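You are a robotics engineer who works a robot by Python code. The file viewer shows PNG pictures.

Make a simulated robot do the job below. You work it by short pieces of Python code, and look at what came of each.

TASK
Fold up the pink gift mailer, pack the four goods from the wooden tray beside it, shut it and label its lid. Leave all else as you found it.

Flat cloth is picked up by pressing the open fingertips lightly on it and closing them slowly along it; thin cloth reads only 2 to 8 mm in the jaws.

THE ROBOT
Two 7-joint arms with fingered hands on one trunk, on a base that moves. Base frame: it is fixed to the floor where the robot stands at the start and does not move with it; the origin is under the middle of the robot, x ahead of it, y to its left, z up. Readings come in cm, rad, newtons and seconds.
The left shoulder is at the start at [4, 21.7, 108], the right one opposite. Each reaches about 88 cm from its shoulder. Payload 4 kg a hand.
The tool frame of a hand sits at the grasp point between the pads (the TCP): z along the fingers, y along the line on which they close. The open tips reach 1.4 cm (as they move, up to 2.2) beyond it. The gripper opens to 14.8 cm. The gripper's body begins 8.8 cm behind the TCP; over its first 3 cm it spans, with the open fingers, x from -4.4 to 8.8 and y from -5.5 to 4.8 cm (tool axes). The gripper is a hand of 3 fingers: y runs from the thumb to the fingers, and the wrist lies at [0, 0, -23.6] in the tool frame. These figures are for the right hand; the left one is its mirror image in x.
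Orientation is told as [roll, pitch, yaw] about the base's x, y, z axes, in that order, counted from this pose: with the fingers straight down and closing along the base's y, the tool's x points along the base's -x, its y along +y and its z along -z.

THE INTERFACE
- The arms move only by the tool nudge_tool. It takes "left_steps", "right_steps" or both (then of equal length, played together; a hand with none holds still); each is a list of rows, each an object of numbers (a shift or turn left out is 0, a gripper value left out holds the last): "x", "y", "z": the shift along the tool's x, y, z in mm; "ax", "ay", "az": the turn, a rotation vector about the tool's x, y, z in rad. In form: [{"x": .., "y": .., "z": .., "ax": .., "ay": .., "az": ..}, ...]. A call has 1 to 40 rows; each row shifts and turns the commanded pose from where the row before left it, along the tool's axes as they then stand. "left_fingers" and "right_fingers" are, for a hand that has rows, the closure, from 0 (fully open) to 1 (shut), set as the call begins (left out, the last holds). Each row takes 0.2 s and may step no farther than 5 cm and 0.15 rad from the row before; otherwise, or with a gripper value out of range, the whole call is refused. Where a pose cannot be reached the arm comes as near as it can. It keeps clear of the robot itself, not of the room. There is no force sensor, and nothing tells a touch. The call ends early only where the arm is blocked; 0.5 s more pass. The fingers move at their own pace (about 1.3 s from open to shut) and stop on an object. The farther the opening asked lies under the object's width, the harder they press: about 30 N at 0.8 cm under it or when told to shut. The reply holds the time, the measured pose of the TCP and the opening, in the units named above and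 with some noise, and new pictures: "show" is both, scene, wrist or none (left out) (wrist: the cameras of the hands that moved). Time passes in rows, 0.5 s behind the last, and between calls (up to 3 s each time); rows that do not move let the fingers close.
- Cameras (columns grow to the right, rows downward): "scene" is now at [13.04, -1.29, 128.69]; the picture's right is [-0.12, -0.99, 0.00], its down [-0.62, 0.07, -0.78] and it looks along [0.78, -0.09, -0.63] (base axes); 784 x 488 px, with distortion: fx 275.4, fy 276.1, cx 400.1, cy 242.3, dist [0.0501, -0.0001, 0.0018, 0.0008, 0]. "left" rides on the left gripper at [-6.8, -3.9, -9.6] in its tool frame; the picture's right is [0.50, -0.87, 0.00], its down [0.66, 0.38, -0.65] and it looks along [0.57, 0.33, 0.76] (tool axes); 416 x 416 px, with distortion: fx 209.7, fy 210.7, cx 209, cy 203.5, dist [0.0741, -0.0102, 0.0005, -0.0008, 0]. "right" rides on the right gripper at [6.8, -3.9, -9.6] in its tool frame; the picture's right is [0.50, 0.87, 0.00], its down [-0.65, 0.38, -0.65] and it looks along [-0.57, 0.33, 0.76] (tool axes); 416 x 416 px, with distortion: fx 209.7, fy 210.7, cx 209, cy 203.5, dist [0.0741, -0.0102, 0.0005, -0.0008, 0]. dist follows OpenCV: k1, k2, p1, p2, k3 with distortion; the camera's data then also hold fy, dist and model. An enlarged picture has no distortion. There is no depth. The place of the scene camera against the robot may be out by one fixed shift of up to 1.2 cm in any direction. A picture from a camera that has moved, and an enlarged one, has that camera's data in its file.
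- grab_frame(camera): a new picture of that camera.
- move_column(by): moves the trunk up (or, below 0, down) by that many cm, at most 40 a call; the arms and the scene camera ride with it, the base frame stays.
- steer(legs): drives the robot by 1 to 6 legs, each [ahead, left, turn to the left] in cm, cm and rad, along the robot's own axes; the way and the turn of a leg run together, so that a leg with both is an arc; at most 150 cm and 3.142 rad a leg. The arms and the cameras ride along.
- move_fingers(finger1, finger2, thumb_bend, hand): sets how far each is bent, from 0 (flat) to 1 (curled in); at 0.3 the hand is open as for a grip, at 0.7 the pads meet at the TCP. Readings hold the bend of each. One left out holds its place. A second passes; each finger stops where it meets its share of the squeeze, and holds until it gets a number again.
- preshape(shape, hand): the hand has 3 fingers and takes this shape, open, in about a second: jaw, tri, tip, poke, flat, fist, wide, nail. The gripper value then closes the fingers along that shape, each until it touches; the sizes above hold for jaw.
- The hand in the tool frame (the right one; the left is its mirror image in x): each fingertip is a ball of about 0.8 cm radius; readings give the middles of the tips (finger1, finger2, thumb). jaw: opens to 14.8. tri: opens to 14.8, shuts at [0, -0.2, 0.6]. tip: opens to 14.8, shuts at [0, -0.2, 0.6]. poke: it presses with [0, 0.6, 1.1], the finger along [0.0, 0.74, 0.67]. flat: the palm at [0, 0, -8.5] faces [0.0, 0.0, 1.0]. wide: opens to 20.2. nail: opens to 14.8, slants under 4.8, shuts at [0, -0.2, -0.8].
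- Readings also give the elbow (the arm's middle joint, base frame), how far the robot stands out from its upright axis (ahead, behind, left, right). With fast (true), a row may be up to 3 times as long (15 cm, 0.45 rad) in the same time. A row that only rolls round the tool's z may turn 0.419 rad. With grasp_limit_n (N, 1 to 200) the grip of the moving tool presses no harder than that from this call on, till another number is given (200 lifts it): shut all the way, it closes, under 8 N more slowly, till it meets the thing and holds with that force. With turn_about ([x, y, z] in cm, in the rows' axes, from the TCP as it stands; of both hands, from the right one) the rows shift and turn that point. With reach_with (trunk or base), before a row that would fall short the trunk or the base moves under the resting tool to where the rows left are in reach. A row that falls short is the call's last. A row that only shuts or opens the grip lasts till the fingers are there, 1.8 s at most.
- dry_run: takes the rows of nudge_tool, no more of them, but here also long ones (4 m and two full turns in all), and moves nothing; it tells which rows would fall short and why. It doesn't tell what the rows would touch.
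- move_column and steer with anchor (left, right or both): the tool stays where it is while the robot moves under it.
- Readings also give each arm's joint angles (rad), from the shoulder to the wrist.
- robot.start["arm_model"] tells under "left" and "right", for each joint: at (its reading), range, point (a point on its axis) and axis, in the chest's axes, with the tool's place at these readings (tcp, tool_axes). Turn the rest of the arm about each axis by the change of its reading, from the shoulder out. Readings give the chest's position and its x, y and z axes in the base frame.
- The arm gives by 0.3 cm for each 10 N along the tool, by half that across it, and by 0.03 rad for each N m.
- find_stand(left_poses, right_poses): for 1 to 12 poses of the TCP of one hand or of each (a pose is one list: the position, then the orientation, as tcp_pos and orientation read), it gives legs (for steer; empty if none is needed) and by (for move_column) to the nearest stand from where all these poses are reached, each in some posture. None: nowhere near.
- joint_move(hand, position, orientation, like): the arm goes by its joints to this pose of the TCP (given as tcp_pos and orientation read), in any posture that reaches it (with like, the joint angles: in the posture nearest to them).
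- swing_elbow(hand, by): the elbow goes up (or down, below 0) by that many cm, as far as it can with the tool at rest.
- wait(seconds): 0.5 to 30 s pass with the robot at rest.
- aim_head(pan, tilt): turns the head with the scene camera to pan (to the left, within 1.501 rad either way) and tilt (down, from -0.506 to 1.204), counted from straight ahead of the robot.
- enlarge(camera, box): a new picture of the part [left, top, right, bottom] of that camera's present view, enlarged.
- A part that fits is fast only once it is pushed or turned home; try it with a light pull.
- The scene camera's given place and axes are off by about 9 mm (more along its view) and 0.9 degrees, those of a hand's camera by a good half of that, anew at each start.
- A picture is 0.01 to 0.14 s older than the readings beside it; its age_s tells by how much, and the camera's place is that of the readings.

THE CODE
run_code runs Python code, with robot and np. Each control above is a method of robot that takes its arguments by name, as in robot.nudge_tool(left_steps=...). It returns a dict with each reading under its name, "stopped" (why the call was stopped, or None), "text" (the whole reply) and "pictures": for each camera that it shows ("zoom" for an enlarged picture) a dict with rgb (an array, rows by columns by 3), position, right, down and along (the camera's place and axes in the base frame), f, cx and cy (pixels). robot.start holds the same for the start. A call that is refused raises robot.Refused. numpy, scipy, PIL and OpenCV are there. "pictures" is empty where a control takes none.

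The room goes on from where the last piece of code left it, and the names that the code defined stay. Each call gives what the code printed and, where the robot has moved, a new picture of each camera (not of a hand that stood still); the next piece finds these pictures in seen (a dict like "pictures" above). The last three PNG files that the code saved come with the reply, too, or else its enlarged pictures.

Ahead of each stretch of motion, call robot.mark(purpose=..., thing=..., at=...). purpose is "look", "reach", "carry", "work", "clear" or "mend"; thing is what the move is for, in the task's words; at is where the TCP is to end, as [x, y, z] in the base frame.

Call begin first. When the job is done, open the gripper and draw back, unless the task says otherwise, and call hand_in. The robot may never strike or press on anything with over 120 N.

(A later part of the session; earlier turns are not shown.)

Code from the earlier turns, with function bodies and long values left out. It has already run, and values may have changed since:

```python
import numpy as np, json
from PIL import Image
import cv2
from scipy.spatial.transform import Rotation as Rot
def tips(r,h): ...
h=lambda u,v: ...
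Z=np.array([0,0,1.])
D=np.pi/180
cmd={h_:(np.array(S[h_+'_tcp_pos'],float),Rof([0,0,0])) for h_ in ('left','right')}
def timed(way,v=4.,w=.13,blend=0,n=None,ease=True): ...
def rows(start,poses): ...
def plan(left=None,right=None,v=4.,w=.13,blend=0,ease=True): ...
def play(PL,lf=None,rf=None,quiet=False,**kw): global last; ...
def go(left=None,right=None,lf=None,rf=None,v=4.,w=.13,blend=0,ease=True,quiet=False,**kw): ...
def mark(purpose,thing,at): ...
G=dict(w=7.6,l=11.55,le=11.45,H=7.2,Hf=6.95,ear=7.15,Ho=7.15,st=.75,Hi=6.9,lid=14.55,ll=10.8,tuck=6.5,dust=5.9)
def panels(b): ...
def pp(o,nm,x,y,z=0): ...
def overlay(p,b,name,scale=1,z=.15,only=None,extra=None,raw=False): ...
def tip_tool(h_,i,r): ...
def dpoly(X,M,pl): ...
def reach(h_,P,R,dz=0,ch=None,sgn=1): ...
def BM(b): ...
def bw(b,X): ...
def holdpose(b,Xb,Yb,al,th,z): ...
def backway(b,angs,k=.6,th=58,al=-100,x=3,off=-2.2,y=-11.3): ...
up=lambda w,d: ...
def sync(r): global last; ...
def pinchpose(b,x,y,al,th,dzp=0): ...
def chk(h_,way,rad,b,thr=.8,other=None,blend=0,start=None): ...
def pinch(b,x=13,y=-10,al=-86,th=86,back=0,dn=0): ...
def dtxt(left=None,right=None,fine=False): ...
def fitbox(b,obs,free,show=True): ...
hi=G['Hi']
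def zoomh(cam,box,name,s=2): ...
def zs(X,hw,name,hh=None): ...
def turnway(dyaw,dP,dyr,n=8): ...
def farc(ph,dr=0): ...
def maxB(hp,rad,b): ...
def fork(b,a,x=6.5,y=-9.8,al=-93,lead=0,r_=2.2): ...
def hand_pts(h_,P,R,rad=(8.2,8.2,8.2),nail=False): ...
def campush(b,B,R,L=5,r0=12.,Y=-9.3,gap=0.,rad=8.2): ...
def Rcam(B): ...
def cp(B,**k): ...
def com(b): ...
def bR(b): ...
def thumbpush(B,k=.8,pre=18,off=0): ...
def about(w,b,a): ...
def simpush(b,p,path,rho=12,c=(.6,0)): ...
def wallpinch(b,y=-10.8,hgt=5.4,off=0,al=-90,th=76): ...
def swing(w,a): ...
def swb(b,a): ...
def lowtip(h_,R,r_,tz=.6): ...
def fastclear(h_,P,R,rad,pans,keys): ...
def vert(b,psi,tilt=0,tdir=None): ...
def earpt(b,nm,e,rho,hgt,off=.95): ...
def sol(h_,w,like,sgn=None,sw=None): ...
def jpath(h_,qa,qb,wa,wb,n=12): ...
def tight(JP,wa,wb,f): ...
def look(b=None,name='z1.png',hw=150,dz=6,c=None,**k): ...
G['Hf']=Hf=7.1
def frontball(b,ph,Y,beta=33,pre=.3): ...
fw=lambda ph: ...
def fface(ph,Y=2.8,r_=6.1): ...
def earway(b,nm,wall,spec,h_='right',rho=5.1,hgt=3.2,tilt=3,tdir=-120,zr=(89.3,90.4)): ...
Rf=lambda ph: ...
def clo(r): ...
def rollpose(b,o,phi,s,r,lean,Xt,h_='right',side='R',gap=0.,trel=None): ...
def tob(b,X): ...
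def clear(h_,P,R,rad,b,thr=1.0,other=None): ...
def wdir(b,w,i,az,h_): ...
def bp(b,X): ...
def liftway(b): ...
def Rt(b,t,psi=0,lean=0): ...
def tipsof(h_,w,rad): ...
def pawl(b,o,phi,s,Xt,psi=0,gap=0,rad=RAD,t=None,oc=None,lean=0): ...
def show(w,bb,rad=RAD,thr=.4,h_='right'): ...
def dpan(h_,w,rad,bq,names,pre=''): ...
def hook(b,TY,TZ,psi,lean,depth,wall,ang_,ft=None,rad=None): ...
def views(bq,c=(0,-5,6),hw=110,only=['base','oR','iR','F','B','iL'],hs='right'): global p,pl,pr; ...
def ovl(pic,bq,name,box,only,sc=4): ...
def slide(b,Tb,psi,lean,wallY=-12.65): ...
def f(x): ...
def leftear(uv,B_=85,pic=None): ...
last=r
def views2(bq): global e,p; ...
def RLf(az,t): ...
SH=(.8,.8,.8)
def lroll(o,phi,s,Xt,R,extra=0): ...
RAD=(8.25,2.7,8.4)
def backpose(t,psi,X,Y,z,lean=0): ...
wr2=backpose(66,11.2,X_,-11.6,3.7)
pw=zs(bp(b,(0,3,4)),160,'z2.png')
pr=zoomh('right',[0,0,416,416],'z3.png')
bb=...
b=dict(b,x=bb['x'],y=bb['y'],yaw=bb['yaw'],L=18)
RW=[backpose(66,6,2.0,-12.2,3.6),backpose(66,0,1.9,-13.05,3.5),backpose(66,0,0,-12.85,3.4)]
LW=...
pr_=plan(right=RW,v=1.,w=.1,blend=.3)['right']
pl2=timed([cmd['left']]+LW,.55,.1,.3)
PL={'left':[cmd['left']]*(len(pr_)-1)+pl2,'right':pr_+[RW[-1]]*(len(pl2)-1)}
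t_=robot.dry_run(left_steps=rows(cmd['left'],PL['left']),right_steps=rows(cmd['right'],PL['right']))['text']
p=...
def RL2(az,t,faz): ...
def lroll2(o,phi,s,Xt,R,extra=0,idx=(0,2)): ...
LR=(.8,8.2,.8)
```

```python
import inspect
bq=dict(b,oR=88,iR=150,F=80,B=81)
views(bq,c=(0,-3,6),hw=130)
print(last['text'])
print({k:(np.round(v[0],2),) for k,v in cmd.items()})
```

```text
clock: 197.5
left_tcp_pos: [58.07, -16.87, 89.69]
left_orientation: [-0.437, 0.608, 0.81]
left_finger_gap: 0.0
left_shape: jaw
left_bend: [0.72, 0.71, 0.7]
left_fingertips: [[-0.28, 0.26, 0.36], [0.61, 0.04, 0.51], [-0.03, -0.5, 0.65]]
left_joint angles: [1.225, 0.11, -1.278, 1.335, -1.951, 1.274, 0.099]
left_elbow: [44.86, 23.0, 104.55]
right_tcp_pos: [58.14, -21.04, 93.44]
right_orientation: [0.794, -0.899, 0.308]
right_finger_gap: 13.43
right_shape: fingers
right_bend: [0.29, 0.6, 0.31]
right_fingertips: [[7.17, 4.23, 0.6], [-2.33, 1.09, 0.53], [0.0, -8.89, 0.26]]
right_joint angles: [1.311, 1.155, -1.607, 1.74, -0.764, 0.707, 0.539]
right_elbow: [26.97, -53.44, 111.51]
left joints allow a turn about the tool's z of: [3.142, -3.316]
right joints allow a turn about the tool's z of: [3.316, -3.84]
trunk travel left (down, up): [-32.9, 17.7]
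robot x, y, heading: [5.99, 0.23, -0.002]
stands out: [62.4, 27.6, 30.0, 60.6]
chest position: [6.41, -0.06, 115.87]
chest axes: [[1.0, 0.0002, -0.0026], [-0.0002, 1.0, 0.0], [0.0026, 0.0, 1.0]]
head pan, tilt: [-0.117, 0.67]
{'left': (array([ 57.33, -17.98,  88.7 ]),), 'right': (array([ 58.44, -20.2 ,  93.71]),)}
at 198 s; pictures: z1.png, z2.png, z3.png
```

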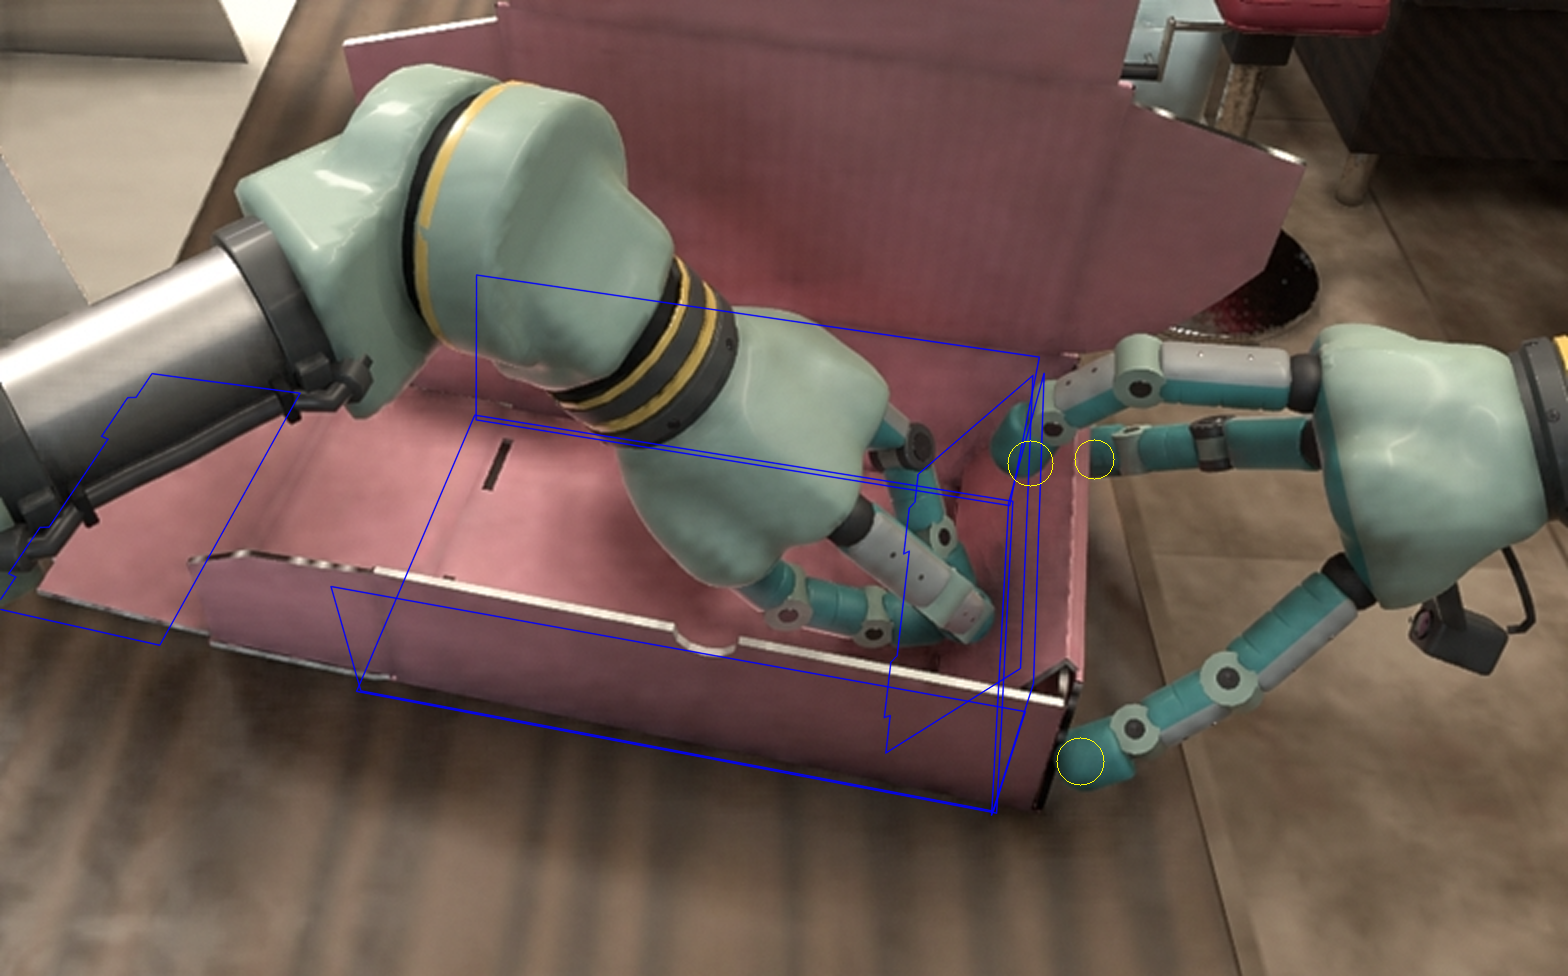

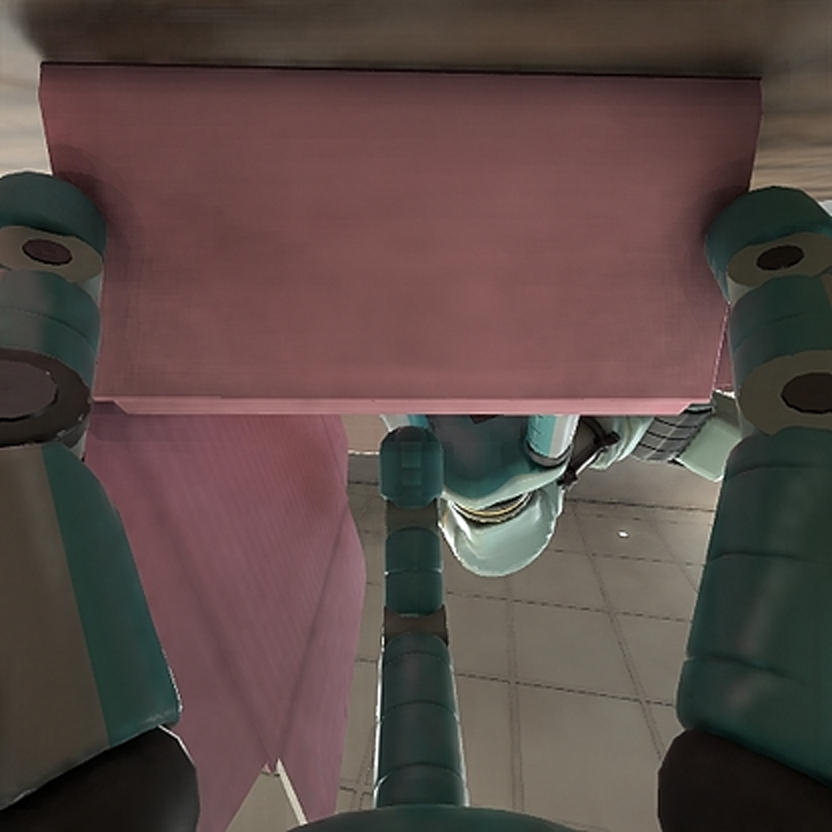

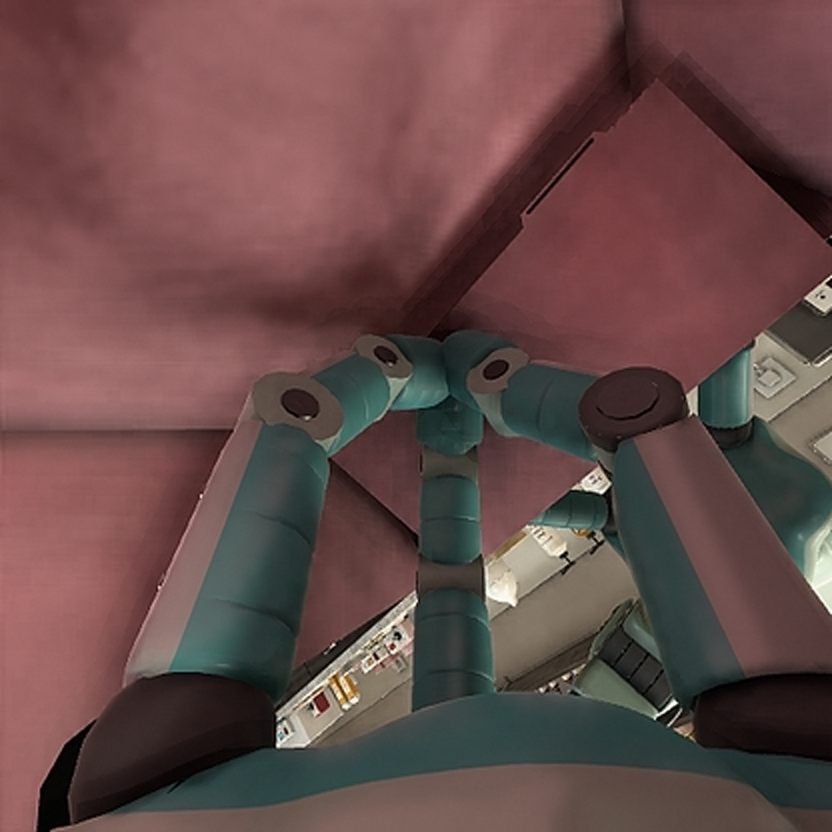

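```python
from scipy.optimize import minimize,brentq
bU=dict(b,F=88,B=88,eFR=92,eBR=92)
def lp(phi,X,az,t,faz,extra=0,s=5.2,o=88):
    w,bb_=lroll2(o,phi,s,X,RL2(az,t,faz),extra);return w,dict(bU,oR=o,iR=phi)
def info(phi,X,az,t,faz,r2=8.2,s=5.2):
    w,bq=lp(phi,X,az,t,faz,s=s);rad=(.8,r2,.8)
    n,Xp,r=hand_pts('left',w[0],w[1],rad);O=panels(bq)
    d=dpoly(Xp,*O['F'])-r;m=np.array([x.startswith('f1') for x in n]);i=np.where(m)[0][d[m].argmin()]
    # F angle at which the finger touches from outside
    Fa=None
    for F in np.arange(110,60,-.5):
        if dpan('left',w,rad,dict(bq,F=F),['F'],'f1')<0: Fa=F;break
    return dict(F=Fa,part=n[i],tip=tob(b,tipsof('left',w,rad)[1]).tolist(),cl=clear('left',w[0],w[1],rad,bq,.8))
for r2 in (8.2,7.2):
  for row in [(100,-3.3,108,33,208),(115,-2.5,104,35,205),(135,-2,102,38,203),(160,-2,100,41,202),(180,-2,100,43,202)]:
    print(r2,row,info(*row,r2=r2))
print(tob(b,cmd['left'][0]),tob(b,cmd['right'][0]))
```

```text
8.2 (100, -3.3, 108, 33, 208) {'F': None, 'part': 'f1t', 'tip': [-10.61, -9.55, 8.95], 'cl': {'iR': ('f0t', -0.0), 'lid': ('cam', 0.47)}}
8.2 (115, -2.5, 104, 35, 205) {'F': np.float64(77.5), 'part': 'f1t', 'tip': [-10.0, -9.16, 7.44], 'cl': {'iR': ('f0t', 0.0), 'lid': ('cam', -0.3)}}
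8.2 (135, -2, 102, 38, 203) {'F': np.float64(82.0), 'part': 'f1m', 'tip': [-9.62, -9.57, 5.55], 'cl': {'F': ('f1m', 0.67), 'iR': ('f2t', 0.0), 'lid': ('cam', -0.37)}}
8.2 (160, -2, 100, 41, 202) {'F': np.float64(86.5), 'part': 'f1m', 'tip': [-9.68, -10.73, 4.02], 'cl': {'F': ('f1m', 0.14), 'iR': ('f2t', -0.0), 'lid': ('cam', 0.03)}}
8.2 (180, -2, 100, 43, 202) {'F': np.float64(93.5), 'part': 'f1p', 'tip': [-9.68, -12.22, 3.18], 'cl': {'base': ('f0t', 0.55), 'F': ('f1p', -0.53), 'eFR': ('f2t', 0.34), 'oR': ('f2t', 0.75), 'iR': ('f2t', -0.0), 'lid': ('cam', 0.41)}}
7.2 (100, -3.3, 108, 33, 208) {'F': None, 'part': 'f1t', 'tip': [-9.72, -9.11, 8.85], 'cl': {'iR': ('f0t', -0.0), 'lid': ('cam', 0.47)}}
7.2 (115, -2.5, 104, 35, 205) {'F': np.float64(86.0), 'part': 'f1t', 'tip': [-9.09, -8.77, 7.33], 'cl': {'F': ('f1t', 0.23), 'iR': ('f0t', 0.0), 'lid': ('cam', -0.3)}}
7.2 (135, -2, 102, 38, 203) {'F': np.float64(89.0), 'part': 'f1t', 'tip': [-8.69, -9.21, 5.43], 'cl': {'F': ('f1t', -0.13), 'iR': ('f2t', 0.0), 'lid': ('cam', -0.37)}}
7.2 (160, -2, 100, 41, 202) {'F': np.float64(88.0), 'part': 'f1t', 'tip': [-8.74, -10.41, 3.88], 'cl': {'F': ('f1t', -0.03), 'eFR': ('f1t', 0.44), 'oR': ('f1t', 0.7), 'iR': ('f2t', -0.0), 'lid': ('cam', 0.03)}}
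7.2 (180, -2, 100, 43, 202) {'F': np.float64(90.5), 'part': 'f1p', 'tip': [-8.75, -11.9, 3.04], 'cl': {'base': ('f0t', 0.55), 'F': ('f1p', -0.22), 'eFR': ('f1d', 0.04), 'oR': ('f1t', 0.12), 'iR': ('f2t', -0.0), 'lid': ('cam', 0.41)}}
[ -1.8 -10.    2.4] [ -0.   -11.72   7.41]
at 198 s; pictures: none, as the robot has not moved
```

```python
for r2,faz,X in ((6.0,192,-3.2),(6.4,195,-2.9),(5.6,188,-3.6)):
  for row in [(100,X,108,33,faz+8),(115,X,104,35,faz+4),(135,X,102,38,faz),(160,X,100,41,faz),(180,X,100,43,faz)]:
    print(r2,row,info(*row,r2=r2))
wr2=backpose(66,11.2,1.6,-11.6,3.7)
for X_ in (1.2,1.5,1.8,2.1):
    w=backpose(66,11.2,X_,-11.6,3.7);print(X_,[tob(b,x).tolist() for x in tipsof('right',w,RAD)],clear('right',w[0],w[1],RAD,dict(bU,oR=88,iR=160),.6))
print([tob(b,x).tolist() for x in tips(last,'right')],[tob(b,x).tolist() for x in tipsof('right',cmd['right'],RAD)])
```

```text
6.0 (100, -3.2, 108, 33, 200) {'F': None, 'part': 'f1t', 'tip': [-8.85, -7.94, 8.26], 'cl': {'F': ('f1t', 0.54), 'iR': ('f0t', -0.0), 'lid': ('cam', -0.23)}}
6.0 (115, -3.2, 104, 35, 196) {'F': np.float64(87.0), 'part': 'f1t', 'tip': [-8.98, -7.59, 6.64], 'cl': {'F': ('f1t', 0.11), 'iR': ('f0t', 0.0), 'lid': ('cam', -0.25)}}
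6.0 (135, -3.2, 102, 38, 192) {'F': np.float64(84.5), 'part': 'f1t', 'tip': [-9.07, -7.92, 4.6], 'cl': {'F': ('f1t', 0.28), 'iR': ('f2t', 0.0), 'lid': ('cam', 0.08)}}
6.0 (160, -3.2, 100, 41, 192) {'F': np.float64(81.5), 'part': 'f1t', 'tip': [-9.08, -9.22, 3.06], 'cl': {'F': ('f1t', 0.34), 'iR': ('f2t', -0.0), 'lid': ('cam', 0.53)}}
6.0 (180, -3.2, 100, 43, 192) {'F': np.float64(85.5), 'part': 'f1p', 'tip': [-9.08, -10.71, 2.16], 'cl': {'base': ('f0t', 0.59), 'F': ('f1p', 0.16), 'eFR': ('f2t', 0.39), 'oR': ('f1t', 0.7), 'iR': ('f2t', 0.0)}}
6.4 (100, -2.9, 108, 33, 203) {'F': None, 'part': 'f1t', 'tip': [-8.82, -8.33, 8.46], 'cl': {'F': ('f1t', 0.68), 'iR': ('f0t', -0.0), 'lid': ('cam', -0.31)}}
6.4 (115, -2.9, 104, 35, 199) {'F': np.float64(87.0), 'part': 'f1t', 'tip': [-8.98, -7.96, 6.85], 'cl': {'F': ('f1t', 0.11), 'iR': ('f0t', -0.0), 'lid': ('cam', -0.35)}}
6.4 (135, -2.9, 102, 38, 195) {'F': np.float64(84.5), 'part': 'f1t', 'tip': [-9.1, -8.26, 4.8], 'cl': {'F': ('f1t', 0.3), 'iR': ('f2t', 0.0), 'lid': ('cam', -0.05)}}
6.4 (160, -2.9, 100, 41, 195) {'F': np.float64(81.5), 'part': 'f1t', 'tip': [-9.11, -9.56, 3.28], 'cl': {'F': ('f1t', 0.36), 'iR': ('f2t', 0.0), 'lid': ('cam', 0.41)}}
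6.4 (180, -2.9, 100, 43, 195) {'F': np.float64(86.0), 'part': 'f1p', 'tip': [-9.11, -11.05, 2.4], 'cl': {'base': ('f0t', 0.58), 'F': ('f1p', 0.11), 'eFR': ('f2t', 0.38), 'oR': ('f1t', 0.57), 'iR': ('f2t', 0.0), 'lid': ('cam', 0.79)}}
5.6 (100, -3.6, 108, 33, 196) {'F': None, 'part': 'f1t', 'tip': [-8.97, -7.5, 8.03], 'cl': {'F': ('f1t', 0.45), 'iR': ('f0t', -0.0), 'lid': ('cam', -0.09), 'tuck': ('cam', 0.77)}}
5.6 (115, -3.6, 104, 35, 192) {'F': np.float64(86.0), 'part': 'f1t', 'tip': [-9.07, -7.18, 6.4], 'cl': {'F': ('f1t', 0.21), 'iR': ('f0t', 0.0), 'lid': ('cam', -0.08)}}
5.6 (135, -3.6, 102, 38, 188) {'F': np.float64(83.5), 'part': 'f1t', 'tip': [-9.13, -7.52, 4.37], 'cl': {'F': ('f1t', 0.34), 'iR': ('f2t', 0.0), 'lid': ('cam', 0.28)}}
5.6 (160, -3.6, 100, 41, 188) {'F': np.float64(80.0), 'part': 'f1t', 'tip': [-9.14, -8.83, 2.8], 'cl': {'F': ('f1t', 0.41), 'iR': ('f2t', -0.0), 'lid': ('cam', 0.72)}}
5.6 (180, -3.6, 100, 43, 188) {'F': np.float64(84.5), 'part': 'f1p', 'tip': [-9.14, -10.32, 1.89], 'cl': {'base': ('f0t', 0.61), 'F': ('f1p', 0.32), 'eFR': ('f2t', 0.4), 'oR': ('f2t', 0.75), 'iR': ('f2t', -0.0)}}
1.2 [[-5.81, -12.99, 3.7], [0.66, -8.88, 9.93], [8.34, -10.22, 3.63]] {'B': ('f2t', -0.42), 'eBR': ('f2d', -0.34), 'oR': ('f2d', -0.17), 'iR': ('f2t', 0.37)}
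1.5 [[-5.51, -12.99, 3.7], [0.96, -8.88, 9.93], [8.64, -10.22, 3.63]] {'B': ('f2t', -0.12), 'eBR': ('f2d', -0.04), 'oR': ('f2d', 0.12)}
1.8 [[-5.21, -12.99, 3.7], [1.26, -8.88, 9.93], [8.94, -10.22, 3.63]] {'B': ('f2t', 0.18), 'eBR': ('f2d', 0.26), 'oR': ('f0t', 0.36)}
2.1 [[-4.91, -12.99, 3.7], [1.56, -8.88, 9.93], [9.24, -10.22, 3.63]] {'B': ('f2t', 0.48), 'eBR': ('f2d', 0.56), 'oR': ('f0t', 0.36)}
[[-7.22, -13.85, 3.14], [0.21, -11.01, 9.22], [7.73, -14.32, 3.08]] [[-7.14, -12.85, 3.4], [-0.0, -10.07, 9.63], [7.27, -12.88, 3.33]]
at 198 s; pictures: none, as the robot has not moved
```

```python
rowsA=[(155,-2.1,103,41,219),(135,-2.6,103,38,211),(115,-3.1,105,35,205),(100,-3.4,108,33,202)]
wayA=[lp(*r_,s=5.1)[0] for r_ in rowsA]
for r_,w in zip(rowsA,wayA): print(r_,tob(b,w[0]),clear('left',w[0],w[1],(.8,.8,.8),dict(b,F=82,B=81,oR=88,iR=r_[0]),.8,other=(*cmd['right'],RAD)))
print(dtxt(left=wayA,fine=True))
mark('mend','right inner wall of the mailer',wayA[-1][0])
r=go(left=wayA,v=1.3,w=.08,blend=.5)
views(dict(b,oR=89,iR=100,F=80,B=80),c=(0,-3,6),hw=130)
```

```text
(155, -2.1, 103, 41, 219) [-2.19 -7.5   3.69] {'iR': ('f1t', -0.24)}
(135, -2.6, 103, 38, 211) [-2.68 -6.41  5.11] {'iR': ('f1t', -0.19)}
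(115, -3.1, 105, 35, 205) [-3.19 -5.73  7.07] {'iR': ('f0t', 0.0)}
(100, -3.4, 108, 33, 202) [-3.5  -5.71  8.67] {'iR': ('f0t', -0.0)}
every row is in reach
left tcp [ 57.13 -13.34  95.08] err [-0.043  0.023  0.108] rot [-0.004 -0.011 -0.003] gap 0.0 bend [0.72, 0.71, 0.7]
   tips [[57.05, -13.24, 94.47], [56.54, -13.84, 94.83], [57.43, -14.05, 94.92]] q [1.422, 0.18, -1.368, 1.492, -1.955, 1.393, -0.147]
at 200 s; pictures: scene, right, left, z1.png, z2.png, z3.png
```

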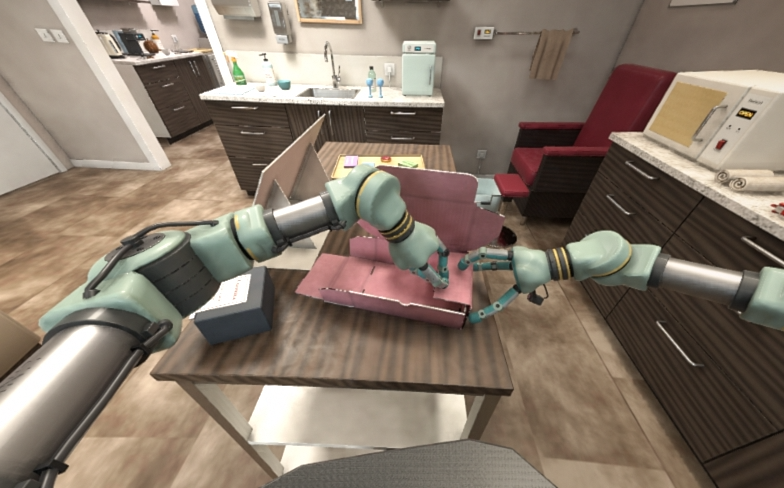

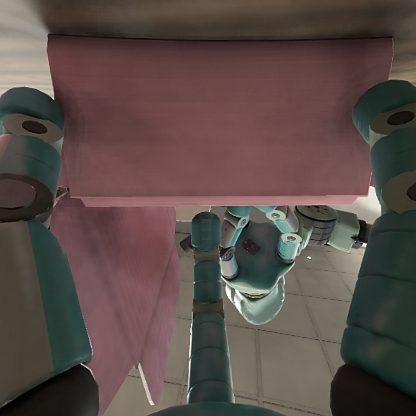

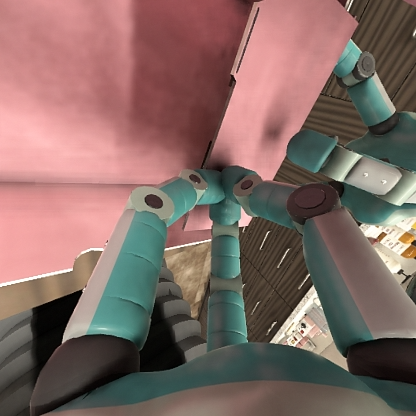

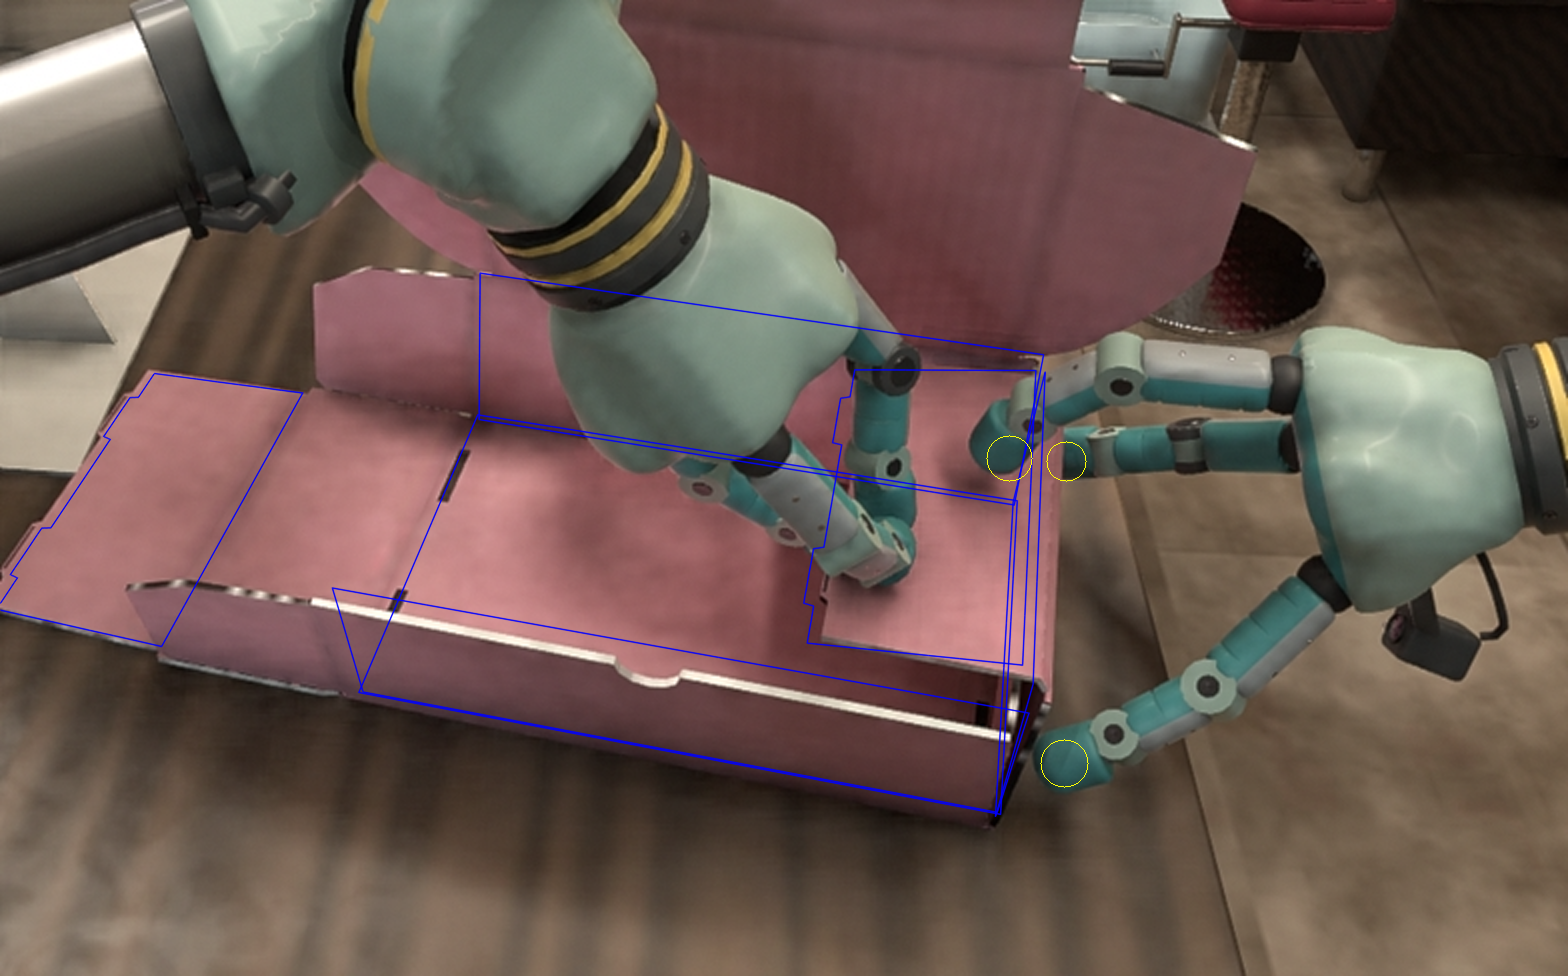

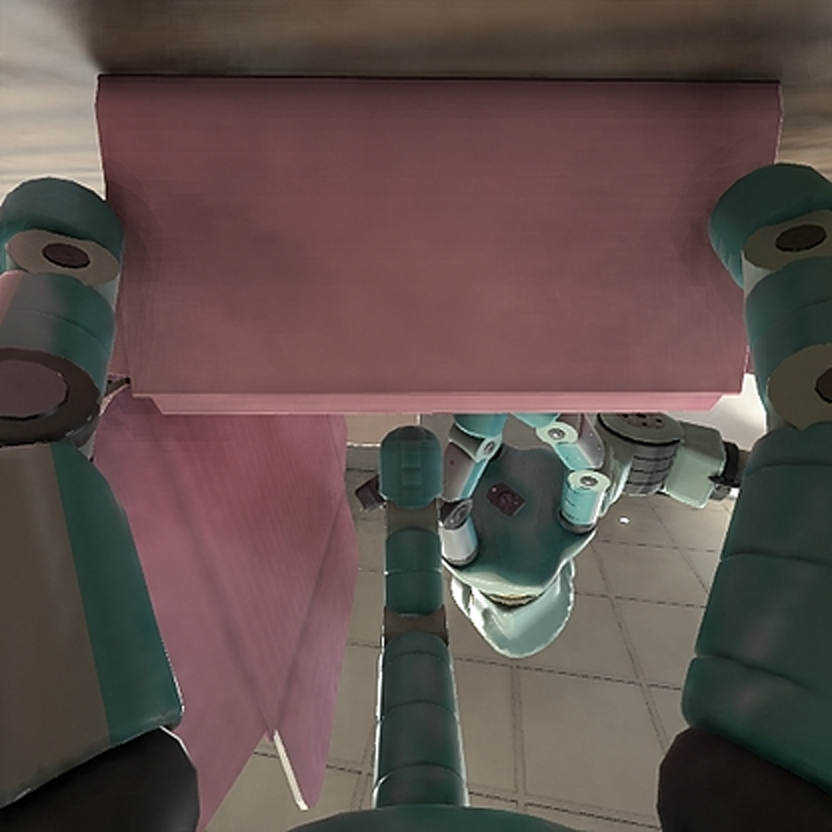

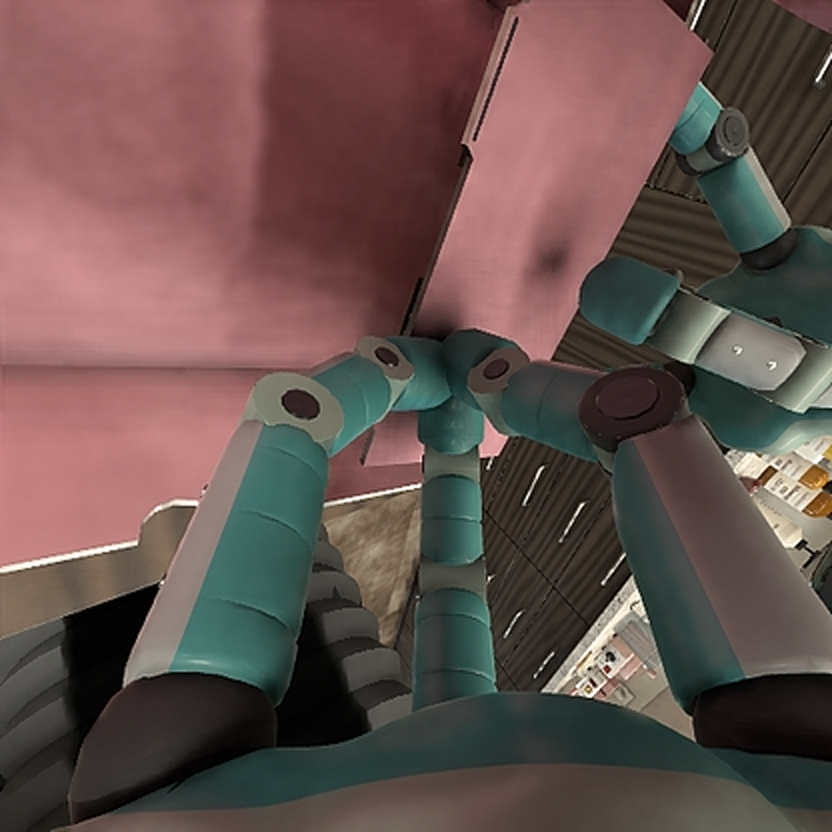

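```python
obs=[(p,'F',G['Hf'],G['le'],h(1010,737),0),(p,'F',G['Hf'],-G['le'],h(315,603),0),(p,'F',0,G['le'],h(990,826),-.15),(p,'F',0,-G['le'],h(340,695),-.15),
(p,'B',G['H'],G['le'],h(477,274),0),(p,'base',G['w'],G['l'],h(474,416),.15),(p,'iL',G['Hi'],-7.03,h(148,371),.15),(p,'oL',G['Ho'],7.7,h(160,647),.15),
(p,'iR',G['Hi'],-7.03,h(822,638),-.15),(p,'iR',0,-7.3,h(1040,678),-.15),(p,'oR',G['Ho'],-7.7,h(1050,704),-.15)]
bn=fitbox(dict(b,F=78,B=80,iR=100),obs,['x','y','yaw','F','B','oR','iR'])
print(tob(b,[bn['x'],bn['y'],bn['z']]))
p=look(bn,'z1.png',60,c=bp(b,(-3,-10,5)),extra=tips(last,'right'),only=['base','oR','iR','F','B','eFR','sR'])
p2=zs(bp(b,(-3,-10,5)),60,'z2.png')
Image.fromarray(cv2.resize(np.clip(p2['rgb']*1.3,0,255).astype(np.uint8),None,fx=2,fy=2,interpolation=cv2.INTER_CUBIC)).save('z2.png')
print([tob(bn,x).tolist() for x in tips(last,'right')],[tob(bn,x).tolist() for x in tips(last,'left')])
```

```text
{'x': 62.24, 'y': -8.76, 'yaw': -20.78, 'F': 76.85, 'B': 81.06, 'oR': 81.56, 'iR': 103.12} res [-0.   0.5 -1.7 -1.4 -4.5  1.8  3.5  1.5 -0.9 -0.6 -0.7 -0.7  1.9 -0.8  2.1  3.5 -1.1 -0.2 -0.9 -2.   2.8 -0.6]
[-0.28  0.34  0.  ]
[[-6.73, -13.68, 2.95], [0.54, -10.49, 9.39], [7.8, -13.26, 3.1]] [[-3.26, -6.03, 8.17], [-3.53, -6.78, 8.53], [-2.62, -6.65, 8.62]]
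at 200 s; pictures: z1.png, z2.png
```

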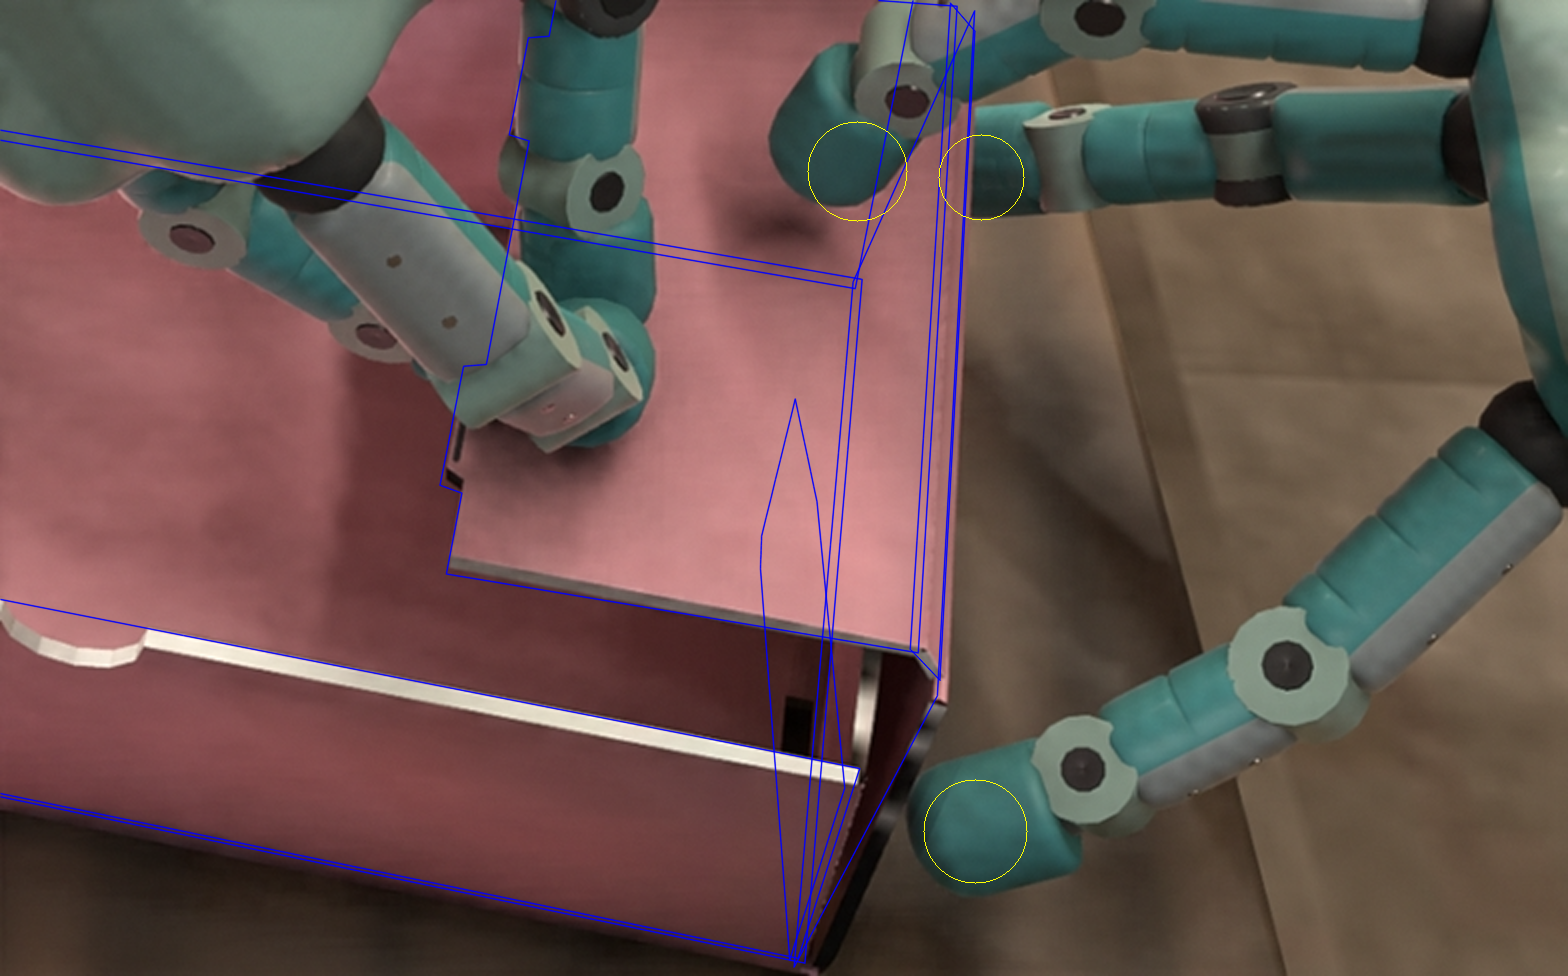

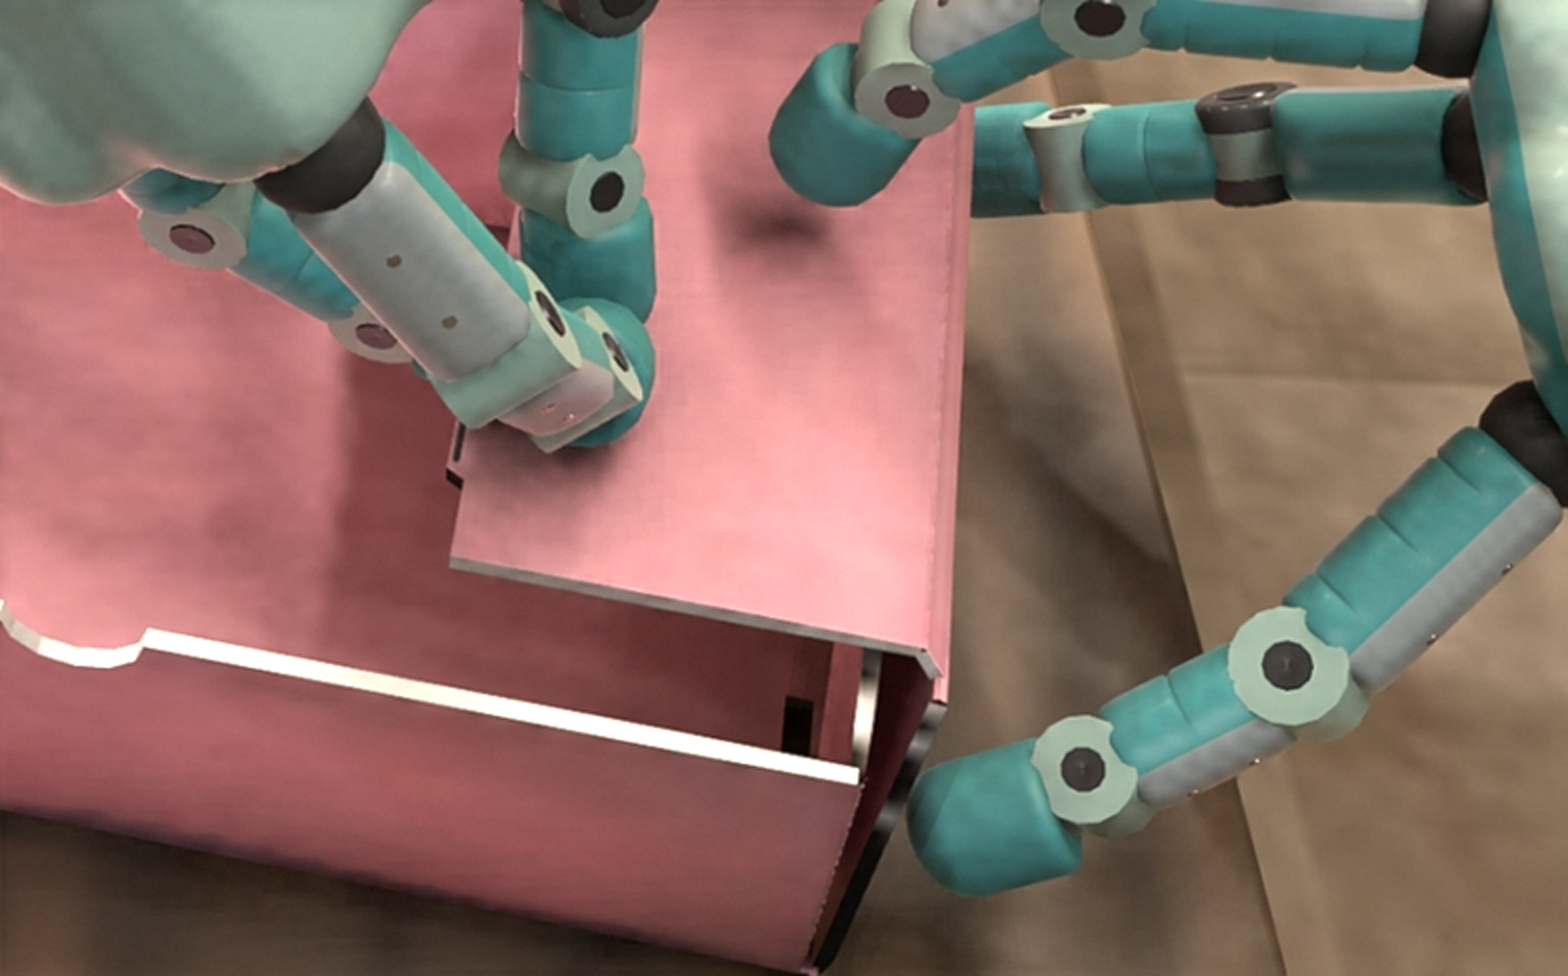

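```python
b=dict(b,x=bn['x'],y=bn['y']-.1,yaw=bn['yaw'],F=77,B=81,oR=83,iR=103,eFR=90,eBR=92);BOX=b
bU=dict(b,F=88,B=88,eFR=92,eBR=92)
print(tob(b,cmd['left'][0]),tob(b,cmd['right'][0]))
LR=(.8,8.25,.8)
wl1=lp(112,-3.1,105,35,198,s=4.9,o=86)[0];wl2=lp(124,-3.1,103,37,195,s=4.8,o=87)[0]
wayR=[backpose(66,1,2.45,-13.15,4.1),backpose(66,11.2,2.65,-11.7,4.5),backpose(66,11.2,2.15,-11.65,4.5)]
print('L',chk('left',[wl1,wl2],LR,dict(b,iR=130),.8,other=(*wayR[-1],RAD)))
print('R',chk('right',wayR,RAD,b,.6,other=(*wl2,LR)))
for w in [cmd['left'],wl1,wl2]: print([tob(b,x).tolist() for x in tipsof('left',w,LR)])
for w in wayR: print([tob(b,x).tolist() for x in tipsof('right',w,RAD)])
print(dtxt(left=[wl1,wl2],right=wayR,fine=True))
for phi,t in ((150,40),(180,43)):
    w,bq=lp(phi,-3.1,100,t,194,s=4.8);print(phi,clear('left',*w,(.8,5.8,.8),bq,.8,other=(*backpose(66,11.2,1.55,-11.6,4.5),RAD)),tob(b,tipsof('left',w,(.8,5.8,.8))[1]))
```

```text
[-3.14 -6.01  8.67] [  0.47 -11.96   7.41]
L {'F': ('f1t', 0.78, 1, [57.1, -13.5, 93.6]), 'iR': ('f0t', 0.5, 2, [57.0, -13.6, 92.7])}
R {'oR': ('f0t', -0.02, 5, [60.3, -19.4, 94.8]), 'B': ('f2d', -0.06, 5, [60.3, -19.4, 94.8]), 'eBR': ('f2d', -0.06, 5, [60.3, -19.4, 94.8])}
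[[-2.9, -5.63, 7.78], [-10.66, -9.46, 8.48], [-2.43, -6.7, 8.53]]
[[-2.9, -5.79, 6.75], [-10.97, -8.92, 7.41], [-2.54, -6.86, 7.54]]
[[-2.86, -6.02, 5.48], [-11.08, -8.74, 6.07], [-2.57, -7.09, 6.31]]
[[-4.69, -13.27, 4.1], [2.4, -10.37, 10.33], [9.72, -13.05, 4.03]]
[[-4.36, -13.09, 4.5], [2.11, -8.98, 10.73], [9.79, -10.32, 4.43]]
[[-4.86, -13.04, 4.5], [1.61, -8.93, 10.73], [9.29, -10.27, 4.43]]
every row is in reach
150 {'F': ('f1t', -0.03), 'iR': ('f2t', -0.0), 'lid': ('cam', 0.21)} [-8.74 -8.93  4.13]
180 {'F': ('f1t', 0.02), 'eFR': ('f1t', 0.19), 'oR': ('f1t', 0.37), 'iR': ('f2t', 0.0)} [ -8.75 -10.85   2.7 ]
at 200 s; pictures: scene
```

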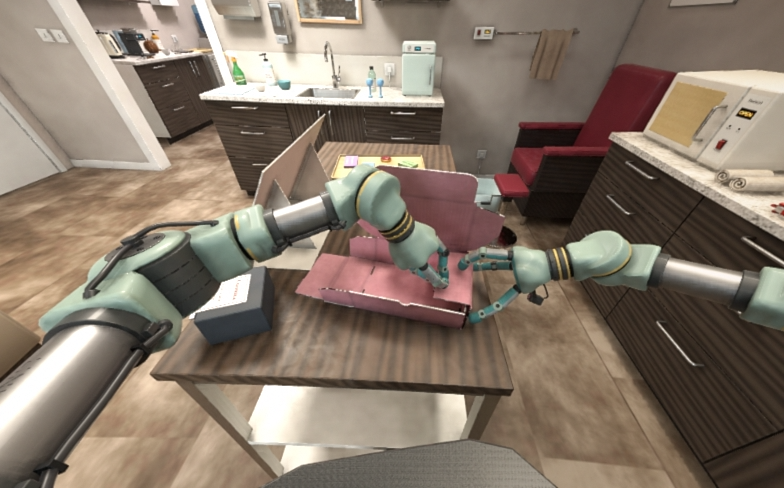

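```python
wl2=lp(116,-3.1,109,36,195,s=4.9,o=86)[0]
print([tob(b,x).tolist() for x in tipsof('left',wl2,LR)],chk('left',[wl2],LR,dict(b,iR=130),.8,other=(*wayR[-1],RAD)))
mark('reach','front and back walls of the mailer',wl2[0])
r=robot.move_fingers(hand='left',finger2=.31);last=r
print(r['left_bend'],r['left_fingertips'],[tob(b,x).tolist() for x in tips(r,'left')])
if tob(b,tips(r,'left')[1])[0]<-10.1:
    r=go(left=[wl2],right=wayR,v=1.3,w=.08,blend=.3)
print([tob(b,x).tolist() for x in tips(last,'right')],[tob(b,x).tolist() for x in tips(last,'left')])
views(dict(b,oR=86,iR=116,F=78,B=83),c=(0,-6,6),hw=100)
```

```text
[[-2.85, -5.85, 6.34], [-11.03, -8.74, 6.39], [-2.58, -6.93, 7.15]] {'F': ('f1t', 0.71, 1, [57.1, -13.4, 94.0])}
[0.93, 0.35, 0.97] [[3.13, -1.12, -2.85], [5.92, 4.24, 0.82], [0.0, 1.83, -1.23]] [[-4.94, -7.35, 12.68], [-10.05, -8.68, 7.98], [-4.86, -4.56, 9.04]]
[[-6.82, -13.3, 3.1], [0.59, -10.37, 9.24], [7.79, -13.24, 2.92]] [[-4.94, -7.35, 12.68], [-10.05, -8.68, 7.98], [-4.86, -4.56, 9.04]]
at 202 s; pictures: scene, left, z1.png, z2.png, z3.png
```

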